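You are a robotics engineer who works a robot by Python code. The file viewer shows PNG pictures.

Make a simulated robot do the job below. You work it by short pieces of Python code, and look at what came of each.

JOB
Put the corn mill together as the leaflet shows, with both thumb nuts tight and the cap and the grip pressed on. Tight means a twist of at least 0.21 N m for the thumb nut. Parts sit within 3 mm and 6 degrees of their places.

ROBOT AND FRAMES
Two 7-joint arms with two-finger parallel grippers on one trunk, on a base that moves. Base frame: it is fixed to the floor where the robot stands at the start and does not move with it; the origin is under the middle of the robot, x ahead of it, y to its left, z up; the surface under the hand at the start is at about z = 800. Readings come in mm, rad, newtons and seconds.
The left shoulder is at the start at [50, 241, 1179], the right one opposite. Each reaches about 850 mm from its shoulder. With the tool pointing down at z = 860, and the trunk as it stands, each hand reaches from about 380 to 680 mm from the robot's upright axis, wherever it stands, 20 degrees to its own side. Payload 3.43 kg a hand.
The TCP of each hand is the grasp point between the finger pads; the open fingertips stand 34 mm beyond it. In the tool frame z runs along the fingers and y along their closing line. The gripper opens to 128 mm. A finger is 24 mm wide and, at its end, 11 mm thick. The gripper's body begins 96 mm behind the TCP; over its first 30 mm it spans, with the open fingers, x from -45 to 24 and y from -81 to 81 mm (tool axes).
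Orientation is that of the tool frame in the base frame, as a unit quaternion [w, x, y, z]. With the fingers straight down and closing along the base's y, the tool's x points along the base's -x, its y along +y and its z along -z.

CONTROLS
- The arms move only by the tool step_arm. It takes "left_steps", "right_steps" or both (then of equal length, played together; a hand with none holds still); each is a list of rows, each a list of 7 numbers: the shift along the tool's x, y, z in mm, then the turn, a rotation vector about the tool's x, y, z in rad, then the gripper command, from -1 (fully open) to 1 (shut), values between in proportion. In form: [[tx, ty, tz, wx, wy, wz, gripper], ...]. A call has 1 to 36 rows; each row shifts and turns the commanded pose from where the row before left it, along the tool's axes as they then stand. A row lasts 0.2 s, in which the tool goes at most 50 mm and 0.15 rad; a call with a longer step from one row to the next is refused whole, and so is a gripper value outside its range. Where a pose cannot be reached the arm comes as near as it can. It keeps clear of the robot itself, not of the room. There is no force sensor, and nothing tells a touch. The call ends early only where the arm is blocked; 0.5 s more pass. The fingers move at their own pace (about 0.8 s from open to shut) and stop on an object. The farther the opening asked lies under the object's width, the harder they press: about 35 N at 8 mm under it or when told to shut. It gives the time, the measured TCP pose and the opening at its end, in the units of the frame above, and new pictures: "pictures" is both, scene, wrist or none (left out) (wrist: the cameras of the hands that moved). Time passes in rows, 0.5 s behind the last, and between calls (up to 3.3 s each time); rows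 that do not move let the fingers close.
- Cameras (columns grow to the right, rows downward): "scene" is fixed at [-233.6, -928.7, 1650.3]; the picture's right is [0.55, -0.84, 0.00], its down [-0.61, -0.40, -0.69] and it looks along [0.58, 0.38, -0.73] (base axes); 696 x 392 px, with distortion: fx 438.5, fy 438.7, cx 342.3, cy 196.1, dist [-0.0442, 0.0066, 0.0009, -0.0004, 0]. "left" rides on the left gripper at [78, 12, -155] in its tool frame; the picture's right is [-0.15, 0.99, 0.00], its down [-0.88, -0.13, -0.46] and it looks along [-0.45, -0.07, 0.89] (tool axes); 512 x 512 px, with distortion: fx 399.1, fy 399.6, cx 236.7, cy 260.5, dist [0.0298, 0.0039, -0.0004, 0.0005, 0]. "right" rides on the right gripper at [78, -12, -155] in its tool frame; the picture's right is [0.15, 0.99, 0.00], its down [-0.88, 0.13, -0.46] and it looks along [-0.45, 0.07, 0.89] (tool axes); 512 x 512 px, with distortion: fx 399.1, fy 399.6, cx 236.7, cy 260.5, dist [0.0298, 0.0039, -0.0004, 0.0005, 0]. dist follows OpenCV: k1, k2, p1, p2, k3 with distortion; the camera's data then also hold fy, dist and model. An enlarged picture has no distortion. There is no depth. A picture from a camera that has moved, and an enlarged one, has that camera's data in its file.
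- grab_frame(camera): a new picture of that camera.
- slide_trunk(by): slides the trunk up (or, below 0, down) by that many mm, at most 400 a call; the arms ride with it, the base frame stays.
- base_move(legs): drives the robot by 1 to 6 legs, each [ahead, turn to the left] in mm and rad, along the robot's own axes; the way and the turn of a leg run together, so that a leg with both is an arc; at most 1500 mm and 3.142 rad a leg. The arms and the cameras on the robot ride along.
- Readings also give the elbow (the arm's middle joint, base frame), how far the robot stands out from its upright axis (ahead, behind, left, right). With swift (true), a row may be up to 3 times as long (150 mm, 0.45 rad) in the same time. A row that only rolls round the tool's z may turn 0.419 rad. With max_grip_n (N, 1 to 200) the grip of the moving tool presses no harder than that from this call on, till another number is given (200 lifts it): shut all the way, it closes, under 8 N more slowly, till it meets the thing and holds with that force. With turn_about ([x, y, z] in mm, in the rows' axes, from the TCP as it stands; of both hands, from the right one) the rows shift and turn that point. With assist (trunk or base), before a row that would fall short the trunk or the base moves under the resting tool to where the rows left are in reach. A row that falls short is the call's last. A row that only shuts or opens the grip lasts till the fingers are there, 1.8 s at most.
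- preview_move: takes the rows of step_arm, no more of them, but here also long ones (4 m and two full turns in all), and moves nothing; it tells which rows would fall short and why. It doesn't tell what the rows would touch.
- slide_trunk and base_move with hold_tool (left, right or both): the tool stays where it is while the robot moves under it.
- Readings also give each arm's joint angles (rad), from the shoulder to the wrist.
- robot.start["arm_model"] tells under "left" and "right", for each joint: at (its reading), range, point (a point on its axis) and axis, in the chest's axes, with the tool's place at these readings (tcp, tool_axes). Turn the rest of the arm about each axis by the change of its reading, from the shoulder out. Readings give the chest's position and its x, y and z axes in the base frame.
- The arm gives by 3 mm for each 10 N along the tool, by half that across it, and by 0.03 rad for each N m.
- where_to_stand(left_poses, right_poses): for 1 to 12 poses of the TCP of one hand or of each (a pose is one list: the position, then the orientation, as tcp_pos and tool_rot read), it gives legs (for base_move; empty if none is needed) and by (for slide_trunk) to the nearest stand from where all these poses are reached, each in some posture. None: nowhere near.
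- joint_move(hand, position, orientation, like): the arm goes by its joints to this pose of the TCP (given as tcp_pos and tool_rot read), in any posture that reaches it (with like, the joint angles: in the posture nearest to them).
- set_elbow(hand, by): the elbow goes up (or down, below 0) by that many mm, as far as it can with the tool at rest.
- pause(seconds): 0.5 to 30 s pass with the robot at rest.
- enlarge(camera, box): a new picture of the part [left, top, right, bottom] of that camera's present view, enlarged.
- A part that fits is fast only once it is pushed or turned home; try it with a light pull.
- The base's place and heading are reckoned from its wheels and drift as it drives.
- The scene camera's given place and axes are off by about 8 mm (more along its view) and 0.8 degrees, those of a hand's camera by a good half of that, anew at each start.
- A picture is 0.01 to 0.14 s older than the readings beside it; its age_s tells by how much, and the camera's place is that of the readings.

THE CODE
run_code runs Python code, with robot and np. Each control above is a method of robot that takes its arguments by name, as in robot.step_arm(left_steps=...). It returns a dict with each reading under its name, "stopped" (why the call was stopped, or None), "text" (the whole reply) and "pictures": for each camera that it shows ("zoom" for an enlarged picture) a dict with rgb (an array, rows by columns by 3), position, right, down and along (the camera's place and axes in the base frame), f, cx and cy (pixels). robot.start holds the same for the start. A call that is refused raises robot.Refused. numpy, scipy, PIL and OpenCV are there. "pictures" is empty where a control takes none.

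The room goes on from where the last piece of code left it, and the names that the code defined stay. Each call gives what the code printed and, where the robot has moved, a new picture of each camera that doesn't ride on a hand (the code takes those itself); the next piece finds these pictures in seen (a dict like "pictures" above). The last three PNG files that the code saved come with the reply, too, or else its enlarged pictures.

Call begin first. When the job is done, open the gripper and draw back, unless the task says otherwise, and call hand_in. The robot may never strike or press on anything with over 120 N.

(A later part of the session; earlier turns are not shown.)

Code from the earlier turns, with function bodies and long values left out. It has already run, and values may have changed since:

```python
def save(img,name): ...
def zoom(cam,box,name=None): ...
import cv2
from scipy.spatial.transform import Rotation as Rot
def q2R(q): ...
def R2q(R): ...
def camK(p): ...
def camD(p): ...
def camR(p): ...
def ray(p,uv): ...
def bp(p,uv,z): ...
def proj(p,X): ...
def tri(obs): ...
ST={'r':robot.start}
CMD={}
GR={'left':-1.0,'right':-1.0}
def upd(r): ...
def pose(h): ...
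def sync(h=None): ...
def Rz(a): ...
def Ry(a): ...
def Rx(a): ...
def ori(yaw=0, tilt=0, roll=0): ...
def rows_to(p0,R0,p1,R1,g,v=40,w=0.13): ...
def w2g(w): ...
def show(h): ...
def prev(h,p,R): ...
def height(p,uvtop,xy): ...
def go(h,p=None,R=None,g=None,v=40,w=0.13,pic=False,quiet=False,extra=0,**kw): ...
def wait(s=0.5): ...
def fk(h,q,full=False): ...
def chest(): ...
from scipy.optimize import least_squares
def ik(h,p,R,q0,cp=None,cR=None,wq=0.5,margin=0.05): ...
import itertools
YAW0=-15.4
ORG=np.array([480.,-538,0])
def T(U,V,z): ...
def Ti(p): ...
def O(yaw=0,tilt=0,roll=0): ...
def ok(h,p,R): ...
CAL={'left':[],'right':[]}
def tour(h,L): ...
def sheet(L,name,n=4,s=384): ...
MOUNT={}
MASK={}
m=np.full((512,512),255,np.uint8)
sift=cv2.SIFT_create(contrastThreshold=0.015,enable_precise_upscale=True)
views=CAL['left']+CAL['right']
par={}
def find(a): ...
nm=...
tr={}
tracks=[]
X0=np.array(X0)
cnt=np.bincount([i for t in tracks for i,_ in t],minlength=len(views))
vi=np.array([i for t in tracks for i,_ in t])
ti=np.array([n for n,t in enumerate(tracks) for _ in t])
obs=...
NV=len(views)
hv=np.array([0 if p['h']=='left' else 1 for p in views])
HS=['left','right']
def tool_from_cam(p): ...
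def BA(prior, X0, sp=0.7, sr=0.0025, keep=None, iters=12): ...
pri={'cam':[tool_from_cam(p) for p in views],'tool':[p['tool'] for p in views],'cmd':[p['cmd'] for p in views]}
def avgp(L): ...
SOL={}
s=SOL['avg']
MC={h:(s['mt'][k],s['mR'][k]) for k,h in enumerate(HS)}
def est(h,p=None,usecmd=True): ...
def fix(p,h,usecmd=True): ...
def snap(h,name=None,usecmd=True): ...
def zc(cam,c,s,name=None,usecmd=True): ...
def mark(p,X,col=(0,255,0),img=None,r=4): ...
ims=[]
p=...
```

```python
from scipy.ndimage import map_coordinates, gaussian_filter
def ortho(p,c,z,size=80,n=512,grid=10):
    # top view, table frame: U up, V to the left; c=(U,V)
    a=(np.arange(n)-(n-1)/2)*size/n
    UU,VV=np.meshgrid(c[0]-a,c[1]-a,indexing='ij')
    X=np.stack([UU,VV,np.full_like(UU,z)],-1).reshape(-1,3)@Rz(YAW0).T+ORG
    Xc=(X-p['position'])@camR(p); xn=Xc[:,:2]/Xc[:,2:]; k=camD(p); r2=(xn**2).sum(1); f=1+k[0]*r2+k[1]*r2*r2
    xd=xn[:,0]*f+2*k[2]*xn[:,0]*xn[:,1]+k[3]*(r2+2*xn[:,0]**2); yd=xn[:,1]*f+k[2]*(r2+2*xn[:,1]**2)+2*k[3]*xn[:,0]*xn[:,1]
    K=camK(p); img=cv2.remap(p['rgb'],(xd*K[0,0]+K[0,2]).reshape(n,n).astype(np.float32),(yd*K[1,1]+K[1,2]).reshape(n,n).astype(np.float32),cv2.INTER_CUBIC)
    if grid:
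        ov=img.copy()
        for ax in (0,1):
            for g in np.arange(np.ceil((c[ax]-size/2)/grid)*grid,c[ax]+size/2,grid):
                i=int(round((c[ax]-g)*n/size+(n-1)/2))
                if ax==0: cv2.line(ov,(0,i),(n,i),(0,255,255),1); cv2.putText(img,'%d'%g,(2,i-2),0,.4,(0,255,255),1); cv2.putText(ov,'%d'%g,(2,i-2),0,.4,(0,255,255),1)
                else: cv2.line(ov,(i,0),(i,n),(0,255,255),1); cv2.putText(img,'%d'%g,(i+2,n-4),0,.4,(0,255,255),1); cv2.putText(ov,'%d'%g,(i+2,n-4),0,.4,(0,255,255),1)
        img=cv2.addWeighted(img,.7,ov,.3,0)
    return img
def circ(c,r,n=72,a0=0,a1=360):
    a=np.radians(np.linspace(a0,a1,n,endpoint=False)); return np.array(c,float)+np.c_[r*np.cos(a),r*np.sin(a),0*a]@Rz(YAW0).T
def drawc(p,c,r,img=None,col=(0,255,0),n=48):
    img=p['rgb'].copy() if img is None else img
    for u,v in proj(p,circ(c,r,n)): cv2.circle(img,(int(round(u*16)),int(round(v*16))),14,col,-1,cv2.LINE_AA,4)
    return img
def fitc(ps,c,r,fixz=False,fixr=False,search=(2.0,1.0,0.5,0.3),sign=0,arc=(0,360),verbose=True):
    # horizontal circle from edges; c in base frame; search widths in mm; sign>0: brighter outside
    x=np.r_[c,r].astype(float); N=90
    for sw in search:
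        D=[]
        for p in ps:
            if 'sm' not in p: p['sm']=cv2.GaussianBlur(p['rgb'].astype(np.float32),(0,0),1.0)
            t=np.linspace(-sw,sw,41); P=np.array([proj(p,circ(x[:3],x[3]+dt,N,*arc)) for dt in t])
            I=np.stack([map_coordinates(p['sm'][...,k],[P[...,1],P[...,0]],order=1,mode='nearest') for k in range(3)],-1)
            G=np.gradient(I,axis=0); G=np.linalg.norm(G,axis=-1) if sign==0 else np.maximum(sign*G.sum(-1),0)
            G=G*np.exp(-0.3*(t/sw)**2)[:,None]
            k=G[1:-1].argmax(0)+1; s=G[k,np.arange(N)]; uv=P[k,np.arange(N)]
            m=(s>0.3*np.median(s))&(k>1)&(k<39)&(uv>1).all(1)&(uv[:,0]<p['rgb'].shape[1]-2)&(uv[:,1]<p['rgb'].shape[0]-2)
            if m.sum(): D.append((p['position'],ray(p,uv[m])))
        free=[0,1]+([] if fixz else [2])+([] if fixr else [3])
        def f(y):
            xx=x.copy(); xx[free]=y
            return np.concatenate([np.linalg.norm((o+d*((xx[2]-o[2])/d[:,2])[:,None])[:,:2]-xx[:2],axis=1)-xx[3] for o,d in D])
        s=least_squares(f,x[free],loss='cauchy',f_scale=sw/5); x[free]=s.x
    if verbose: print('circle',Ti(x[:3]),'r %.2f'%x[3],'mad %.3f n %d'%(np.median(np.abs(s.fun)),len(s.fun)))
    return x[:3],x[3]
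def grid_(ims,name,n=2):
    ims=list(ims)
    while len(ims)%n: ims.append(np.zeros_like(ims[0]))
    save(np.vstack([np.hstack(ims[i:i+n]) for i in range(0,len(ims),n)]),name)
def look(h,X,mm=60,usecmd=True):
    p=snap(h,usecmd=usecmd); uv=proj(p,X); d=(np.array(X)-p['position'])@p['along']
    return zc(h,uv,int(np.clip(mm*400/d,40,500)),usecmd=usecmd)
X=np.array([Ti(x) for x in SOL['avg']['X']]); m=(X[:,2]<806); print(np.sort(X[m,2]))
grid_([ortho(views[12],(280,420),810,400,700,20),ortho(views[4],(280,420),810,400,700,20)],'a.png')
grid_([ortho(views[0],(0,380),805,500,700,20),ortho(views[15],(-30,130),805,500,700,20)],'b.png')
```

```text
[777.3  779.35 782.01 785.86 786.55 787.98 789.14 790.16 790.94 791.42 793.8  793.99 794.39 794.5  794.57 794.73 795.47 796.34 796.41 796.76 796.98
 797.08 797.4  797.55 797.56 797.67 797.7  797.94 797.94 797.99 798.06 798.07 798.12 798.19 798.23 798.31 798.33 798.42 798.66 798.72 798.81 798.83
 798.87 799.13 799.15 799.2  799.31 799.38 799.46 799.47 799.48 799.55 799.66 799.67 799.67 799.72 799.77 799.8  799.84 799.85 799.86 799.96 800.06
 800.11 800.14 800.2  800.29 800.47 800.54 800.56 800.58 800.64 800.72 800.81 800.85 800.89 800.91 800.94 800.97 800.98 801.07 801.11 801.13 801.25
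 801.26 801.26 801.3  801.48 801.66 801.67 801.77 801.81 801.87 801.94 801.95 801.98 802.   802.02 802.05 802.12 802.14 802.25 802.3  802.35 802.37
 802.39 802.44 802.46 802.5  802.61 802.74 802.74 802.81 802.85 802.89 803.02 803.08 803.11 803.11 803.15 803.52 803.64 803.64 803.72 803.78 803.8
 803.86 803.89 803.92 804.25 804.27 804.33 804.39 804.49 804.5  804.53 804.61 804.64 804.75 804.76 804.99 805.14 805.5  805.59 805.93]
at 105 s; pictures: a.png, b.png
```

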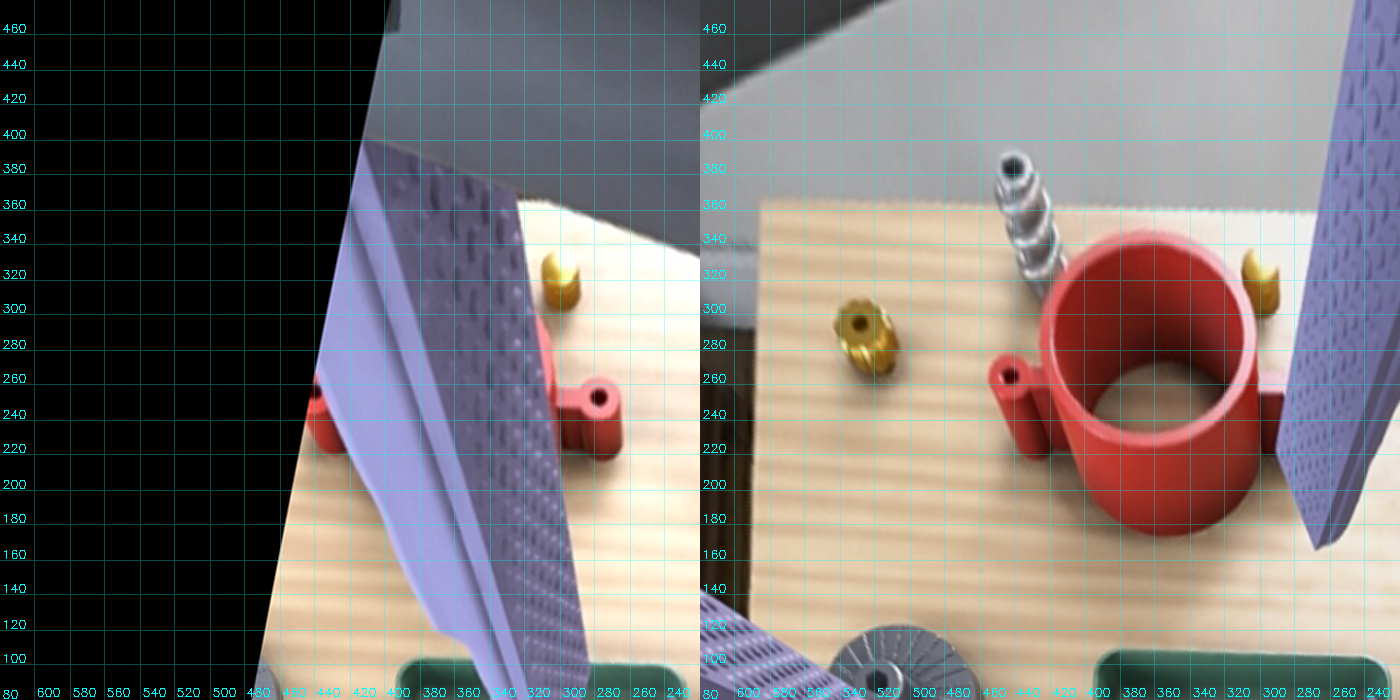

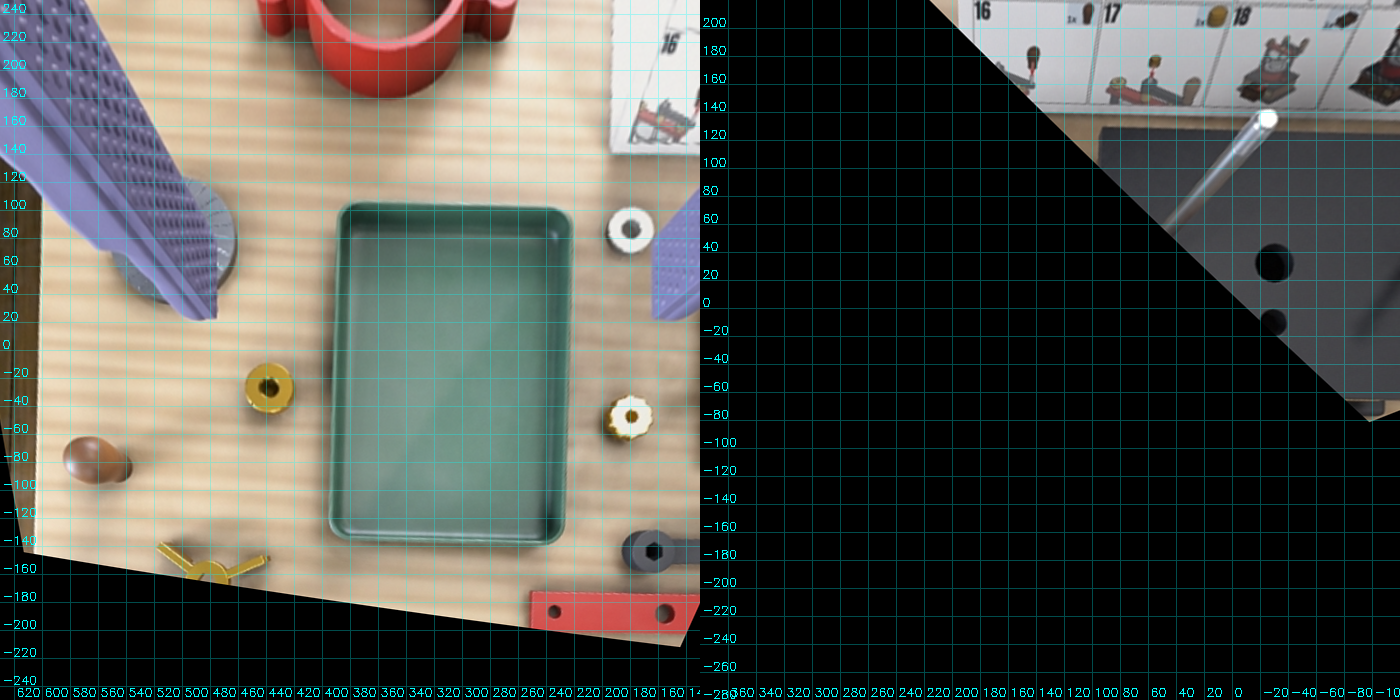

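```python
go('right',T(-120,-300,1140),O(0,0)); go('left',T(-100,380,1150),O(20,0))
r=upd(robot.base_move(legs=[[0,np.radians(-30)]])); print(r['stopped'],r['robot x, y, heading']); sync()
go('left',T(-20,330,1150),O(5,0))
print(ok('left',T(230,400,1000),O(10,15)))
go('left',T(230,400,1000),O(10,15)); wait()
p=snap('left','a.png')
```

```text
right tcp [ 285.5 -795.1 1140.5] err [0.86 0.26 0.5 ] roterr(deg) [-0.34  0.05 -0.11] w 128.0 q [2.34, 1.264, -1.826, 1.861, -1.206, 1.963, -2.52]
left tcp [ 483.7 -142.5 1149.5] err [-0.8   2.59 -0.5 ] roterr(deg) [-0.35  0.1  -0.13] w 127.8 q [2.386, 1.068, -1.88, 1.906, -1.068, 1.831, -1.929]
None [40.4, -323.4, -0.801]
STOP time: 111.2
left_tcp_pos: [540.1, -264.7, 1150.9]
left_tool_rot: [-0.002, 0.129, 0.992, -0.001]
left_width: 127.8
left_joint angles: [2.925, 1.393, -2.318, 2.007, -1.112, 2.018, -1.96]
left_elbow: [489.8, -1.6, 1249.3]
left hand out of reach, approached as far as the arm can: row 4 (row 4: joint 1, 6 at its end (1 is at the shoulder); short by 18.0 mm and 0.017 rad)
right_tcp_pos: [22.5, -853.1, 1140.9]
right_tool_rot: [-0.001, 0.383, 0.924, -0.001]
right_width: 128.0
right_joint angles: [2.334, 1.265, -1.826, 1.864, -1.208, 1.958, -2.52]
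right_elbow: [-245.3, -789.4, 1259.2]
left joints allow a turn about the tool's z of: [1.047, -4.887]
trunk travel left (down, up): [-352.0, 49.0]
robot x, y, heading: [40.4, -323.4, -0.803]
stands out: [414.0, 280.0, 609.0, 595.0]
chest position: [42.7, -323.9, 1182.8]
chest axes: [[0.6951, -0.7189, -0.0001], [0.7189, 0.6951, 0.0001], [0.0, -0.0001, 1.0]]
(True, 'every row is in reach')
left tcp [ 808.  -215.1 1001.3] err [ 0.04 -1.66  1.3 ] roterr(deg) [ 0.14 -0.31 -0.13] w 127.8 q [2.313, 1.405, -2.279, 1.374, -1.628, 1.405, -2.498]
at 114 s; pictures: scene, a.png
```

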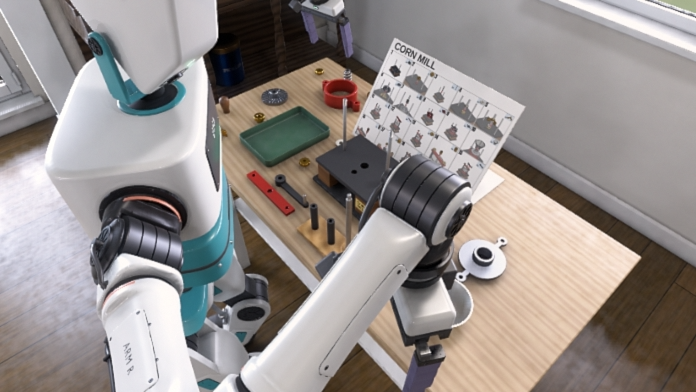

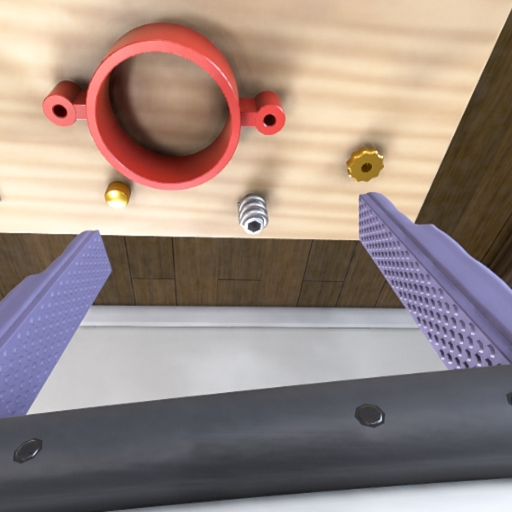

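```python
NB={'left':1,'right':1}
class Stop(Exception): pass
def sync(h=None):
    for k in ([h] if h else ['left','right']): CMD[k]=pose(k); NB[k]=1
def learn(h):
    p,R=pose(h); pc,Rc=CMD[h]; NB[h]+=1; g=max(1/NB[h],0.15)
    CMD[h]=(pc+g*(p-pc),Rot.from_rotvec(g*Rot.from_matrix(R@Rc.T).as_rotvec()).as_matrix()@Rc)
def show(h):
    p,R=pose(h);pc,Rc=CMD[h]
    print(h,'UVz',Ti(p),'err',Rz(-YAW0)@(p-pc),'rot',Rz(-YAW0)@np.degrees(Rot.from_matrix(R@Rc.T).as_rotvec()),'w',ST['r'][h+'_width'],'q',np.round(ST['r'][h+'_joint angles'],2))
def go(h,p=None,R=None,g=None,v=40,w=0.13,quiet=False,extra=1,free=True,check=True,**kw):
    p0,R0=CMD[h]
    p=p0 if p is None else np.array(p,float); R=R0 if R is None else R
    if g is not None: GR[h]=g
    rows=rows_to(p0,R0,p,R,GR[h],v,w)+[[0,0,0,0,0,0,GR[h]]]*extra
    if check and len(rows)<=36 and (np.linalg.norm(p-p0)>25 or Rot.from_matrix(R0.T@R).magnitude()>0.2):
        t=robot.preview_move(**{h+'_steps':rows})['text']
        if not t.startswith('every row'): raise Stop('not moved: '+t)
    while rows:
        ch,rows=rows[:36],rows[36:]
        r=upd(robot.step_arm(**{h+'_steps':ch},**kw))
        if r['stopped'] or 'short' in r['text'] or 'blocked' in r['text']:
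            sync(h); raise Stop(str(r['stopped'])+' | '+r['text'])
    CMD[h]=(p.copy(),R.copy())
    if not quiet: show(h)
    if free: learn(h)
    return r
def grip(h,w=None,n=None,quiet=False):
    GR[h]=1.0 if w is None else w2g(w)
    kw={} if n is None else {'max_grip_n':n}
    r=upd(robot.step_arm(**{h+'_steps':[[0,0,0,0,0,0,GR[h]]]*2},**kw))
    if r['stopped']: print(r['text'])
    if not quiet: show(h)
    return r
far={'ring':(T(230,365,845),200),'worm':(T(325,430,825),70),'cap':(T(320,300,810),50),'nut2':(T(285,527,810),60)}
V1={k:look('left',*v) for k,v in far.items()}
go('left',T(170,420,960),O(20,25))
V2={k:look('left',*v) for k,v in far.items()}
grid_(list(p['rgb'] for p in V1.values())+list(p['rgb'] for p in V2.values()),'a.png',4)
```

```text
left UVz [171.08 418.97 959.4 ] err [ 1.08 -1.03 -0.6 ] rot [-0.21 -0.4   0.02] w 127.8 q [ 2.22  1.74 -2.15  1.83 -2.03  1.41 -2.13]
at 115 s; pictures: scene
```

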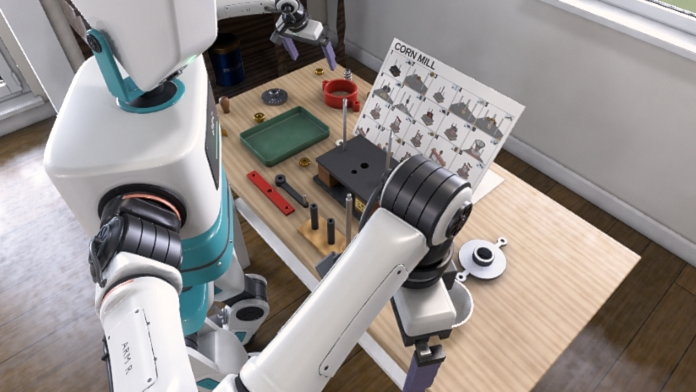

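View /workdir/runs/start0/a.png

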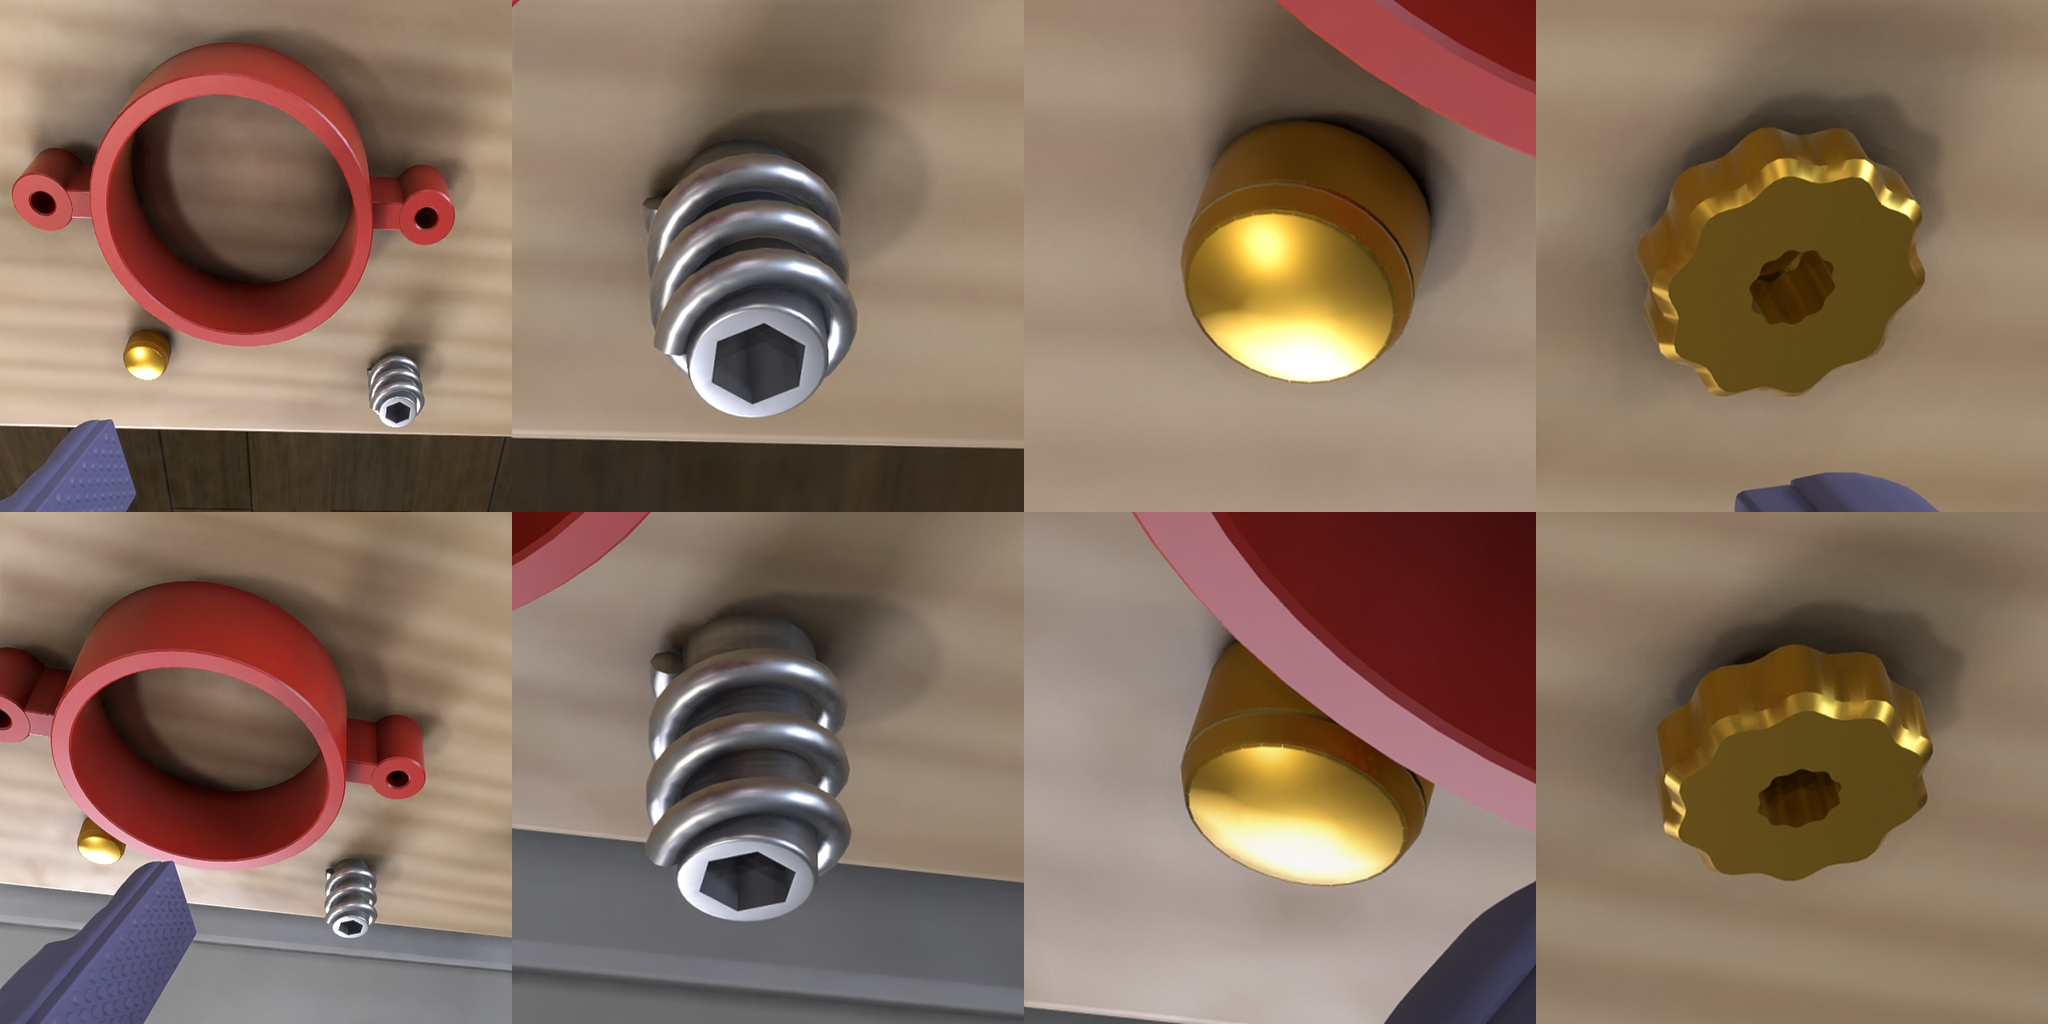

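```python
def t2(k,a,b):
    X,e=tri([(V1[k],a),(V2[k],b)]); print(k,Ti(X),np.round(e,2)); return X
e1=t2('ring',(43,202),(1,716-512)); e2=t2('ring',(426,218),(399,778-512))
wc=t2('worm',(758.5-512,363),(745.5-512,881-512))
cc=t2('cap',(1291-1024,297),(1297-1024,815-512))
nc=t2('nut2',(1792-1536,287),(1799-1536,798-512))
rc,rr=fitc([V1['ring'],V2['ring']],np.r_[(e1+e2)[:2]/2,848],48,search=(4,2,1,.5))
rc2,rr2=fitc([V1['ring'],V2['ring']],rc,55,search=(2,1,.5))
wc,wr=fitc([V1['worm'],V2['worm']],wc,9.5,search=(1,.5,.3))
cc,cr=fitc([V1['cap'],V2['cap']],cc,10,search=(1,.5,.3))
grid_([drawc(V1['ring'],rc,rr,drawc(V1['ring'],rc2,rr2)),ortho(V1['worm'],Ti(wc)[:2],wc[2],50),ortho(V1['cap'],Ti(cc)[:2],cc[2],50),ortho(V1['nut2'],Ti(nc)[:2],nc[2],50)],'a.png')
print(np.linalg.norm(e1-e2))
```

```text
ring [236.57 277.93 825.66] [0.97 0.97]
ring [239.46 435.21 826.92] [0.84 0.84]
worm [332.85 428.17 838.91] [0.4 0.4]
cap [322.41 301.89 813.26] [0.4 0.4]
nut2 [286.03 526.84 814.42] [0.56 0.56]
circle [237.29 356.41 844.64] r 48.51 mad 0.063 n 178
circle [237.1  356.51 845.01] r 54.68 mad 0.095 n 163
circle [331.59 428.34 839.8 ] r 9.04 mad 0.059 n 145
circle [322.69 302.18 813.2 ] r 9.61 mad 0.048 n 147
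157.3122185768992
at 115 s; pictures: a.png
```

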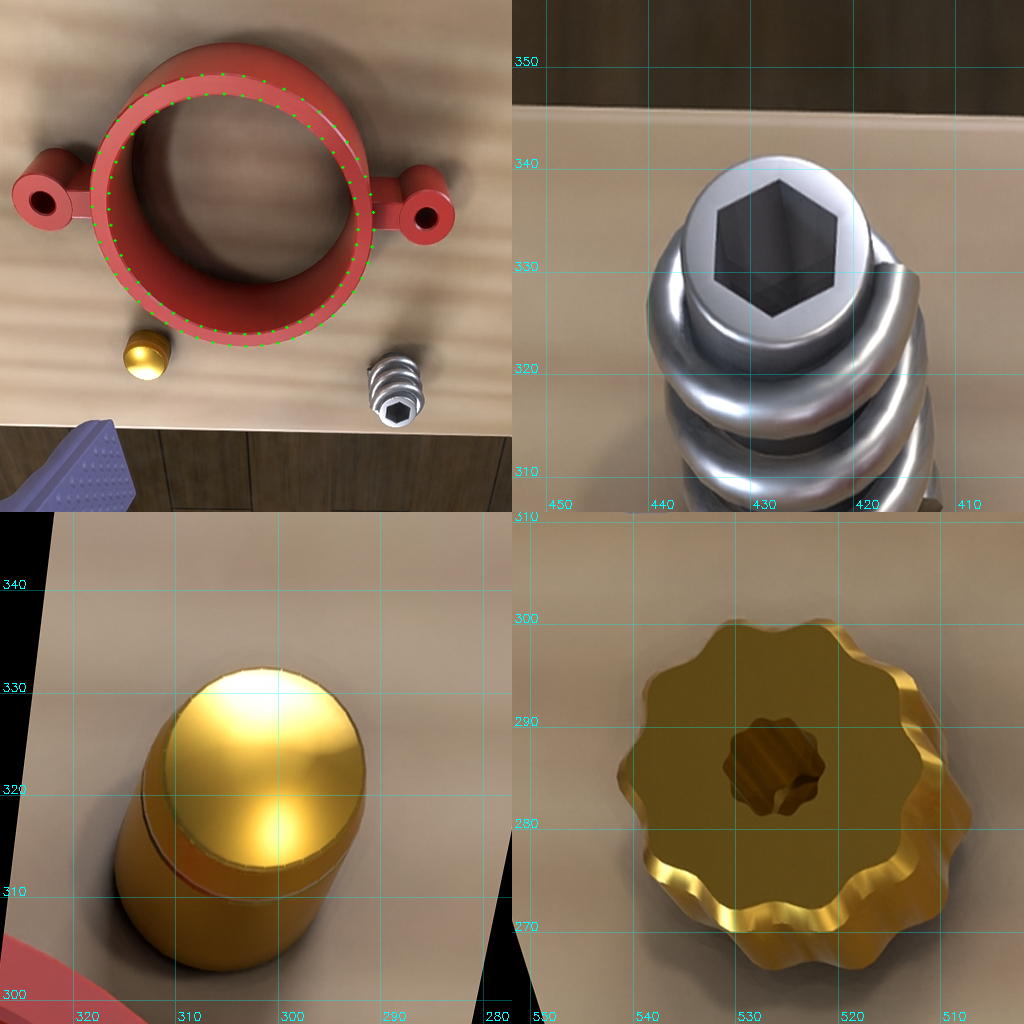

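```python
go('left',T(200,380,980),O(50,0))
go('left',T(237.2,356.5,900),O(89,0))
p=snap('left')
rc,rr=fitc([p,V1['ring'],V2['ring']],rc,rr,search=(2,1,.5))
P,R=p['tool']; print('in tool',R.T@(rc-P))
save(drawc(p,rc,rr),'a.png')
```

```text
left UVz [198.98 378.32 980.7 ] err [-1.02 -1.68  0.7 ] rot [ 0.03  0.16 -0.05] w 127.8 q [ 2.09  1.3  -2.15  1.21 -1.42  1.55 -1.87]
left UVz [236.68 355.93 898.9 ] err [-0.52 -0.57 -1.1 ] rot [-0.07 -0.09 -0.27] w 127.8 q [ 1.8   1.12 -2.15  0.97 -1.26  1.32 -1.27]
circle [237.36 356.45 844.51] r 48.56 mad 0.075 n 259
in tool [-0.3  -0.58 54.41]
at 118 s; pictures: scene, a.png
```

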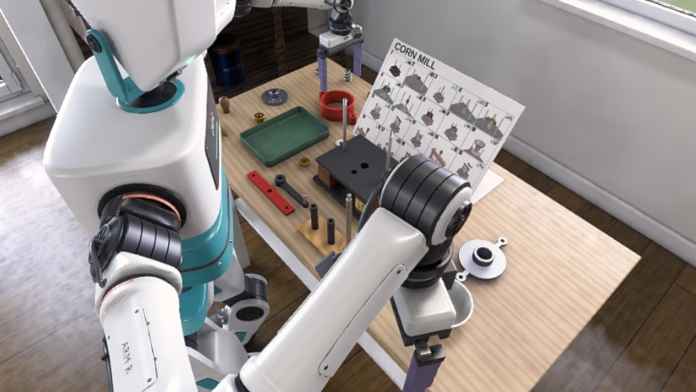

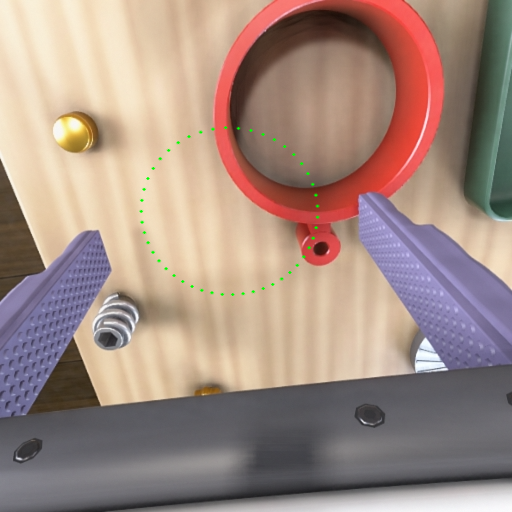

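```python
print(ST['r']['text'])
print('cap',Ti(bp(p,(72,132),813.2)),'worm',Ti(bp(p,(109,338),839.8)),'ear',Ti(bp(p,(320,248),826.5)))
go('left',T(200,330,960),O(75,0))
p2=snap('left')
grid_([ortho(p,(220,340),845,300,640,20),ortho(p2,(220,340),845,300,640,20)],'a.png')
zc('scene',(335,95),116,'b.png');
```

```text
time: 118.3
left_tcp_pos: [802.7, -257.7, 898.9]
left_tool_rot: [0.0, -0.597, 0.802, -0.001]
left_width: 127.8
left_joint angles: [1.796, 1.117, -2.155, 0.969, -1.265, 1.316, -1.274]
left_elbow: [549.9, -110.5, 1204.7]
right_tcp_pos: [22.4, -852.8, 1141.2]
right_tool_rot: [0.0, 0.383, 0.924, -0.001]
right_width: 128.0
right_joint angles: [2.337, 1.264, -1.824, 1.859, -1.206, 1.962, -2.52]
right_elbow: [-246.5, -790.2, 1255.2]
left joints allow a turn about the tool's z of: [1.745, -4.189]
trunk travel left (down, up): [-352.0, 49.0]
robot x, y, heading: [40.4, -323.4, -0.803]
stands out: [558.0, 280.0, 647.0, 595.0]
chest position: [42.2, -325.2, 1182.3]
chest axes: [[0.6952, -0.7188, 0.0002], [0.7188, 0.6952, 0.0], [-0.0001, 0.0002, 1.0]]
cap [319.83 301.51 813.2 ] worm [329.99 427.67 839.8 ] ear [186.21 391.17 826.5 ]
left UVz [200.44 330.08 958.3 ] err [ 0.44  0.08 -1.7 ] rot [ 0.32 -0.16 -0.11] w 127.8 q [ 2.    1.23 -2.12  1.26 -1.4   1.47 -1.31]
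at 119 s; pictures: scene, a.png, b.png
```

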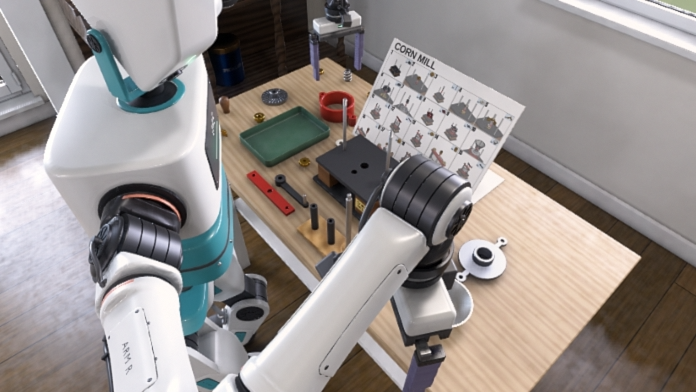

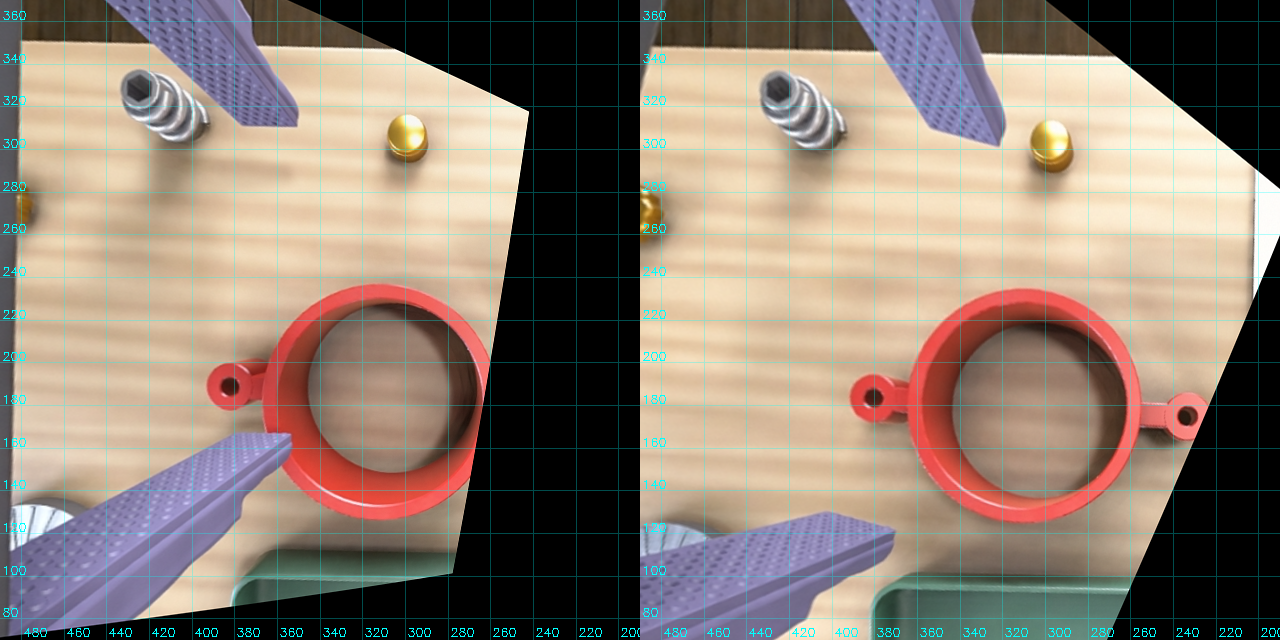

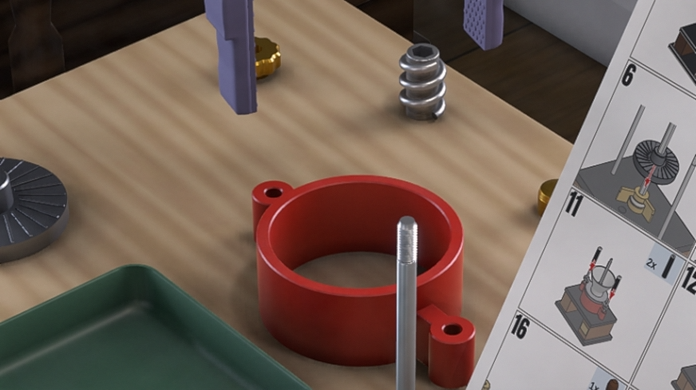

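```python
def gpose(c,ztip,yaw,tilt=0,xo=0):
    # c: base xy of the part's axis; lowest fingertip corner at ztip; the axis crosses the tip edge at tool x=xo
    R=O(yaw,tilt); low=min((R@np.array([x,0,34.]))[2] for x in (-12,12))
    P=np.array([c[0],c[1],0.])-R@np.array([xo,0,34.]); P[2]=ztip-low
    return P,R
capc=T(320,301.5,813.2)
P,R=gpose(capc,801.5,3,20,3)
go('left',P+[0,0,110],R,g=w2g(50)); go('left',P+[0,0,35],R); wait()
p=look('left',capc,60)
capc,cr=fitc([p,V1['cap']],capc,9.6,search=(3,1.5,.5,.3))
capc,cr=fitc([p],capc,9.6,fixz=True,search=(.5,.3))
grid_([drawc(p,capc,cr),snap('left')['rgb']],'a.png')
```

```text
left UVz [310.67 301.21 949.  ] err [-0.54  0.18  1.45] rot [ 0.08 -0.03  0.06] w 50.0 q [ 1.82  1.08 -2.04  1.08 -1.55  1.12 -2.54]
left UVz [312.5  302.45 871.9 ] err [ 1.3   1.41 -0.65] rot [ 0.08 -0.14  0.17] w 50.0 q [ 1.64  1.04 -2.04  1.03 -1.53  0.95 -2.52]
circle [320.48 302.54 814.08] r 11.00 mad 0.094 n 135
circle [320.32 302.94 814.08] r 9.81 mad 0.088 n 53
at 123 s; pictures: scene, a.png
```

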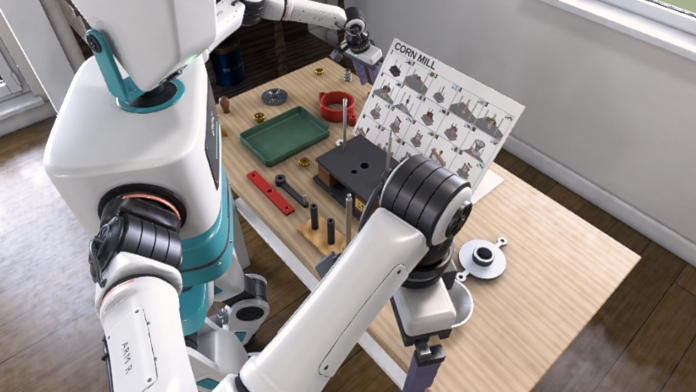

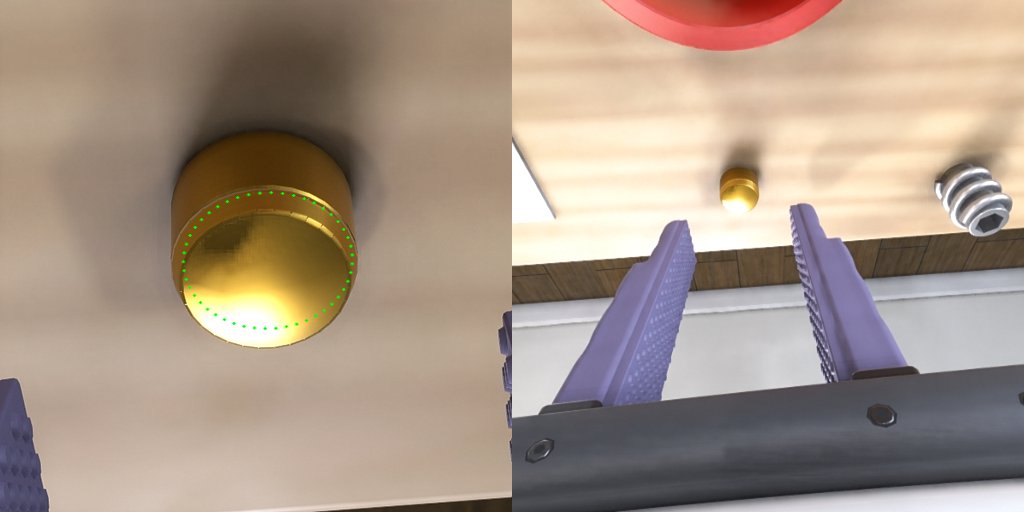

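```python
X,e=tri([(p,(266,280)),(V1['cap'],(267,297)),(V2['cap'],(273,303))]); print(Ti(X),e)
print(Ti(bp(p,(266,280),815)),Ti(bp(p,(262,131),800)))
capc=T(321,302,815)
P,R=gpose(capc,801.5,3,20,3)
go('left',P,R,v=15); 
pa=snap('left')
grip('left',n=25)
go('left',P+[0,0,40],R,v=15,free=False); wait()
pb=snap('left')
grid_([pa['rgb'],pb['rgb']],'a.png')
```

```text
[322.13 302.22 814.04] [0.6701009631630784, 0.5704216531637661, 0.4995968791819564]
[322.14 302.55 815.  ] [311.87 303.55 800.  ]
left UVz [313.59 300.77 836.4 ] err [ 1.38 -0.76 -1.15] rot [ 0.06 -0.03  0.17] w 50.0 q [ 1.55  1.01 -2.03  0.97 -1.51  0.87 -2.54]
left UVz [313.74 300.61 836.6 ] err [ 1.33 -0.82 -0.78] rot [-0.06 -0.05  0.12] w 20.7 q [ 1.55  1.01 -2.03  0.97 -1.51  0.87 -2.54]
left UVz [312.74 300.85 877.6 ] err [ 0.53 -0.69  0.05] rot [ 0.06 -0.03  0.17] w 20.7 q [ 1.64  1.05 -2.02  1.03 -1.54  0.96 -2.53]
at 128 s; pictures: scene, a.png
```

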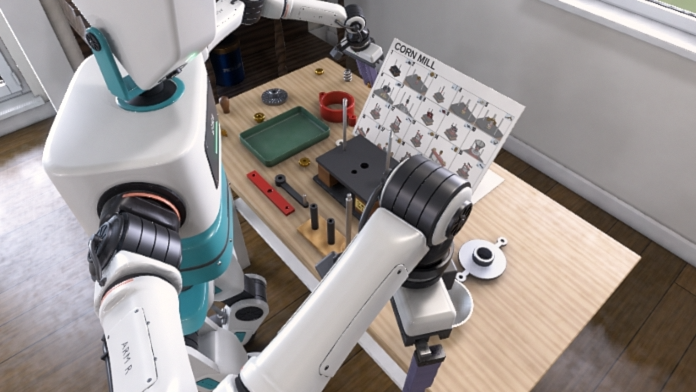

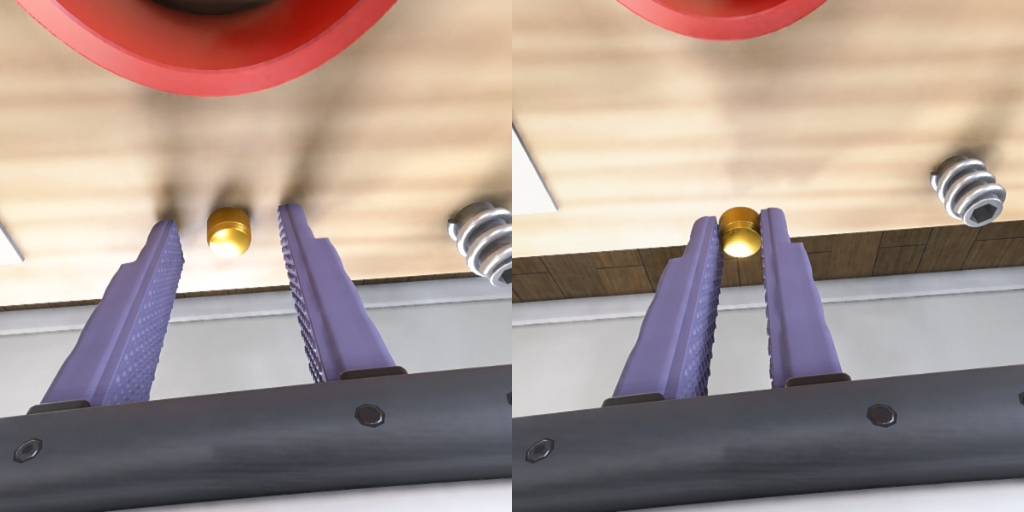

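```python
go('left',P+[0,0,110],R)
P2,R2=gpose(T(55,280,0),801.5,3,20,3)
go('left',P2+[0,0,110],R2)
go('left',P2+[0,0,8],R2,v=25); wait()
ims=[]
for dz in (5,3,1.5):
    go('left',P2+[0,0,dz],R2,free=False); wait(); ims.append(look('left',T(55,280,805),50)['rgb'])
ims.append(snap('left')['rgb'])
grid_(ims,'a.png')
```

```text
left UVz [311.97 300.23 948.1 ] err [-0.23 -1.31  0.55] rot [-0.05 -0.05  0.15] w 20.7 q [ 1.78  1.08 -1.99  1.08 -1.57  1.13 -2.54]
left UVz [ 46.24 279.1  947.1 ] err [ 0.04 -0.44 -0.45] rot [-0.05 -0.05  0.15] w 20.7 q [ 1.98  1.69 -2.    2.33 -1.95  1.47 -1.89]
left UVz [ 46.48 279.37 844.  ] err [ 0.28 -0.17 -1.55] rot [-0.03 -0.16  0.15] w 20.7 q [ 1.74  1.6  -2.17  2.25 -2.23  1.16 -1.72]
left UVz [ 45.4  281.77 842.  ] err [-0.8   2.24 -0.55] rot [-0.05 -0.05  0.15] w 20.7 q [ 1.73  1.6  -2.18  2.24 -2.24  1.15 -1.72]
left UVz [ 45.7  279.57 840.5 ] err [-0.5   0.03 -0.05] rot [ 0.1  -0.14  0.06] w 20.7 q [ 1.73  1.6  -2.18  2.24 -2.24  1.14 -1.71]
left UVz [ 45.63 279.45 840.4 ] err [-0.57 -0.09  1.35] rot [ 0.01 -0.27  0.04] w 20.7 q [ 1.72  1.6  -2.18  2.24 -2.24  1.14 -1.71]
at 136 s; pictures: scene, a.png
```

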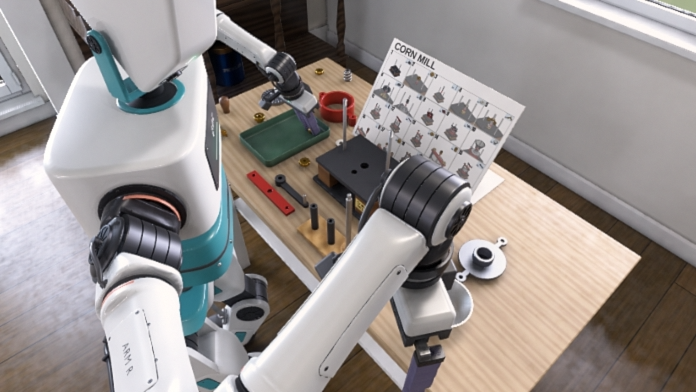

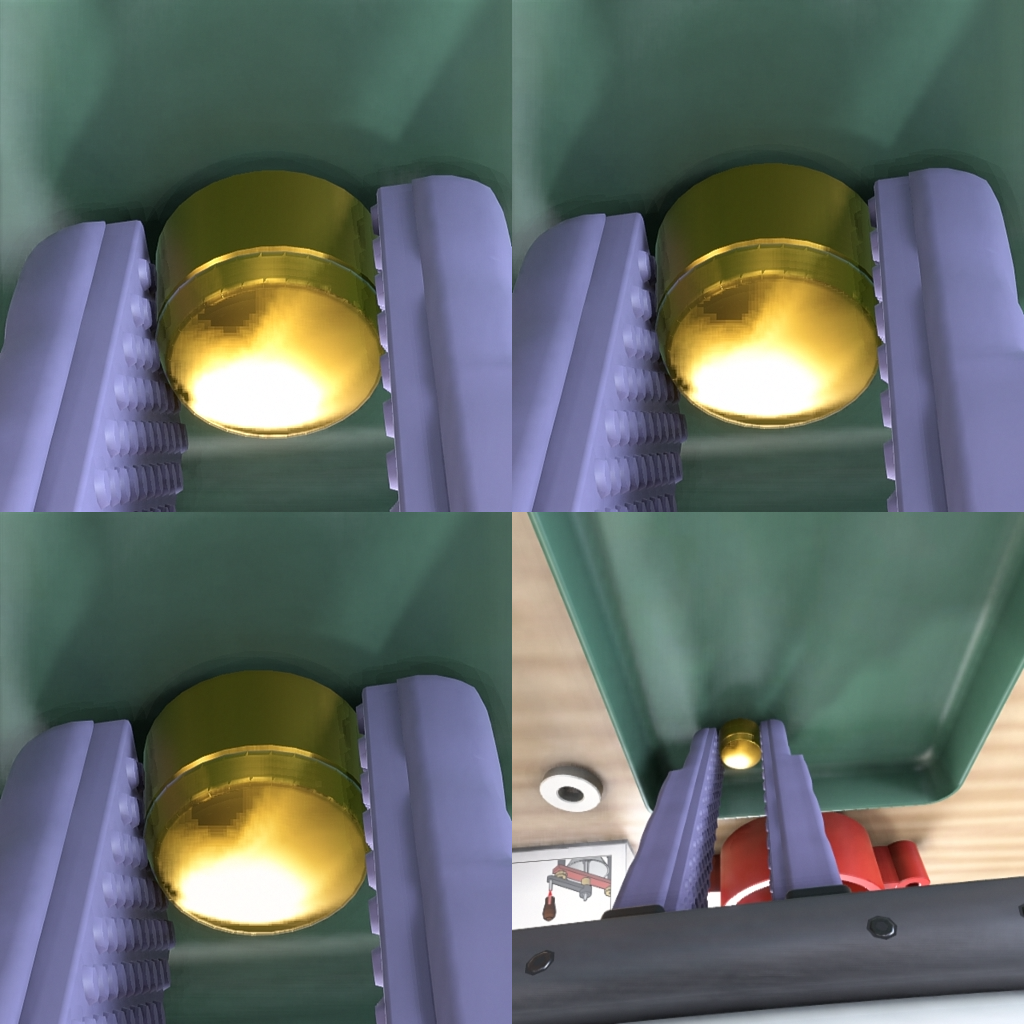

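```python
go('left',P2+[0,0,2.8],R2,free=False,quiet=True)
grip('left',45); go('left',P2+[0,0,110],R2)
wc=T(331,428,840)
P,R=gpose(wc,810,14,20,0)
go('left',P+[0,0,110],R,g=w2g(55)); go('left',P+[0,0,45],R); wait()
p=look('left',wc,70)
wc,wr=fitc([p],wc,9.04,fixz=True,fixr=True,search=(3,1.5,.5,.3))
grid_([drawc(p,wc,wr),snap('left')['rgb']],'a.png')
```

```text
left UVz [ 45.6  279.55 840.5 ] err [-0.6   0.01  0.15] rot [-0.01 -0.16  0.04] w 44.7 q [ 1.72  1.6  -2.18  2.24 -2.24  1.14 -1.71]
left UVz [ 45.62 279.86 948.3 ] err [-0.58  0.32  0.75] rot [-0.12 -0.18  0.02] w 44.7 q [ 1.87  1.69 -1.89  2.33 -1.95  1.46 -1.89]
left UVz [319.18 424.71 955.5 ] err [-0.54 -0.48 -0.55] rot [-0.2   0.14 -0.37] w 54.5 q [ 1.7   1.19 -1.85  0.86 -1.59  1.18 -2.67]
left UVz [319.79 424.36 889.7 ] err [ 0.07 -0.83 -1.35] rot [-0.08  0.06 -0.24] w 54.5 q [ 1.58  1.16 -1.88  0.83 -1.52  1.04 -2.66]
circle [331.14 427.46 840.  ] r 9.04 mad 0.064 n 89
at 142 s; pictures: scene, a.png
```

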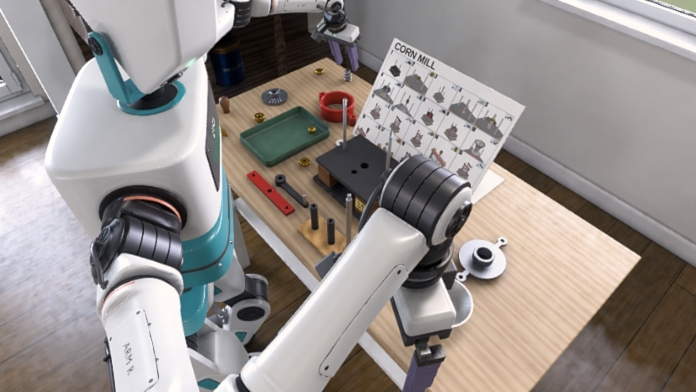

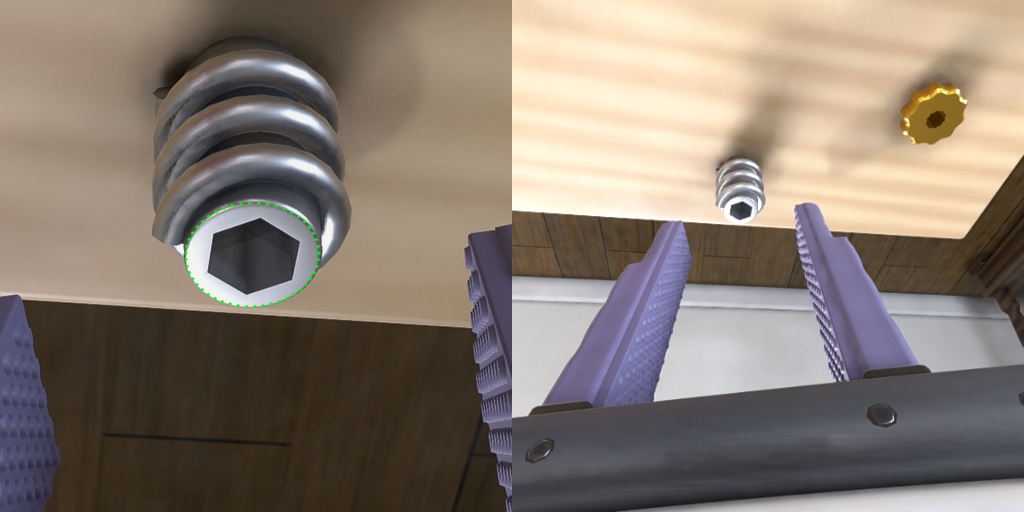

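```python
P,R=gpose(wc,806,14,20,5)
go('left',P,R,v=15); pa=snap('left')
grip('left',n=25)
assert 15<ST['r']['left_width']<30
go('left',P+[0,0,70],R,v=20,free=False); wait()
pb=look('left',wc+[0,0,60],70)
P2,R2=gpose(T(150,455,0),806,14,20,5)
go('left',P2+[0,0,70],R2)
go('left',P2+[0,0,8],R2,v=25); go('left',P2+[0,0,0],R2,v=4,free=False)
grip('left',55); go('left',P2+[0,0,70],R2,v=25)
pc=look('left',T(150,455,830),70)
nc=T(285,526.8,814.5)
P,R=gpose(nc,803,23,20,3)
go('left',P+[0,0,70],R,g=w2g(60)); go('left',P+[0,0,35],R); wait()
p=look('left',nc,70)
grid_([pa['rgb'],pb['rgb'],pc['rgb'],mark(p,nc)],'a.png')
```

```text
left UVz [325.96 424.92 841.2 ] err [ 1.55 -0.86 -0.85] rot [-0.05  0.18  0.12] w 54.5 q [ 1.43  1.08 -1.86  0.7  -1.44  0.94 -2.72]
left UVz [325.89 424.8  841.5 ] err [ 1.25 -0.86 -0.43] rot [-0.05  0.15  0.1 ] w 27.4 q [ 1.43  1.09 -1.86  0.7  -1.44  0.94 -2.72]
left UVz [324.89 425.04 912.1 ] err [ 0.48 -0.74  0.05] rot [-0.05  0.18  0.12] w 27.4 q [ 1.61  1.16 -1.84  0.81 -1.55  1.1  -2.68]
left UVz [142.44 454.03 913.2 ] err [-0.83  0.71  1.15] rot [-0.05  0.18  0.12] w 27.4 q [ 1.66  1.81 -1.78  1.79 -1.87  1.21 -2.33]
left UVz [144.64 453.6  848.  ] err [ 1.36  0.27 -2.05] rot [-0.05  0.18  0.12] w 27.4 q [ 1.59  1.76 -1.92  1.74 -1.92  1.01 -2.25]
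left UVz [142.71 453.06 842.9 ] err [-0.57 -0.26  0.85] rot [-0.05  0.18  0.12] w 27.4 q [ 1.58  1.75 -1.94  1.73 -1.92  0.98 -2.24]
left UVz [142.83 452.99 842.9 ] err [-0.44 -0.33  0.85] rot [-0.05  0.18  0.12] w 55.5 q [ 1.58  1.75 -1.94  1.73 -1.92  0.98 -2.24]
left UVz [142.23 453.66 913.2 ] err [-1.04  0.34  1.15] rot [-0.05  0.18  0.12] w 55.5 q [ 1.68  1.82 -1.78  1.79 -1.87  1.22 -2.33]
left UVz [275.14 522.84 909.8 ] err [-1.75 -0.52  0.75] rot [-0.02 -0.11 -0.04] w 60.3 q [ 1.59  1.4  -1.77  0.94 -1.63  1.11 -2.62]
left UVz [276.91 523.95 874.1 ] err [0.01 0.59 0.05] rot [ 0.08 -0.31 -0.15] w 60.3 q [ 1.49  1.37 -1.79  0.91 -1.57  1.01 -2.62]
at 155 s; pictures: scene, a.png
```

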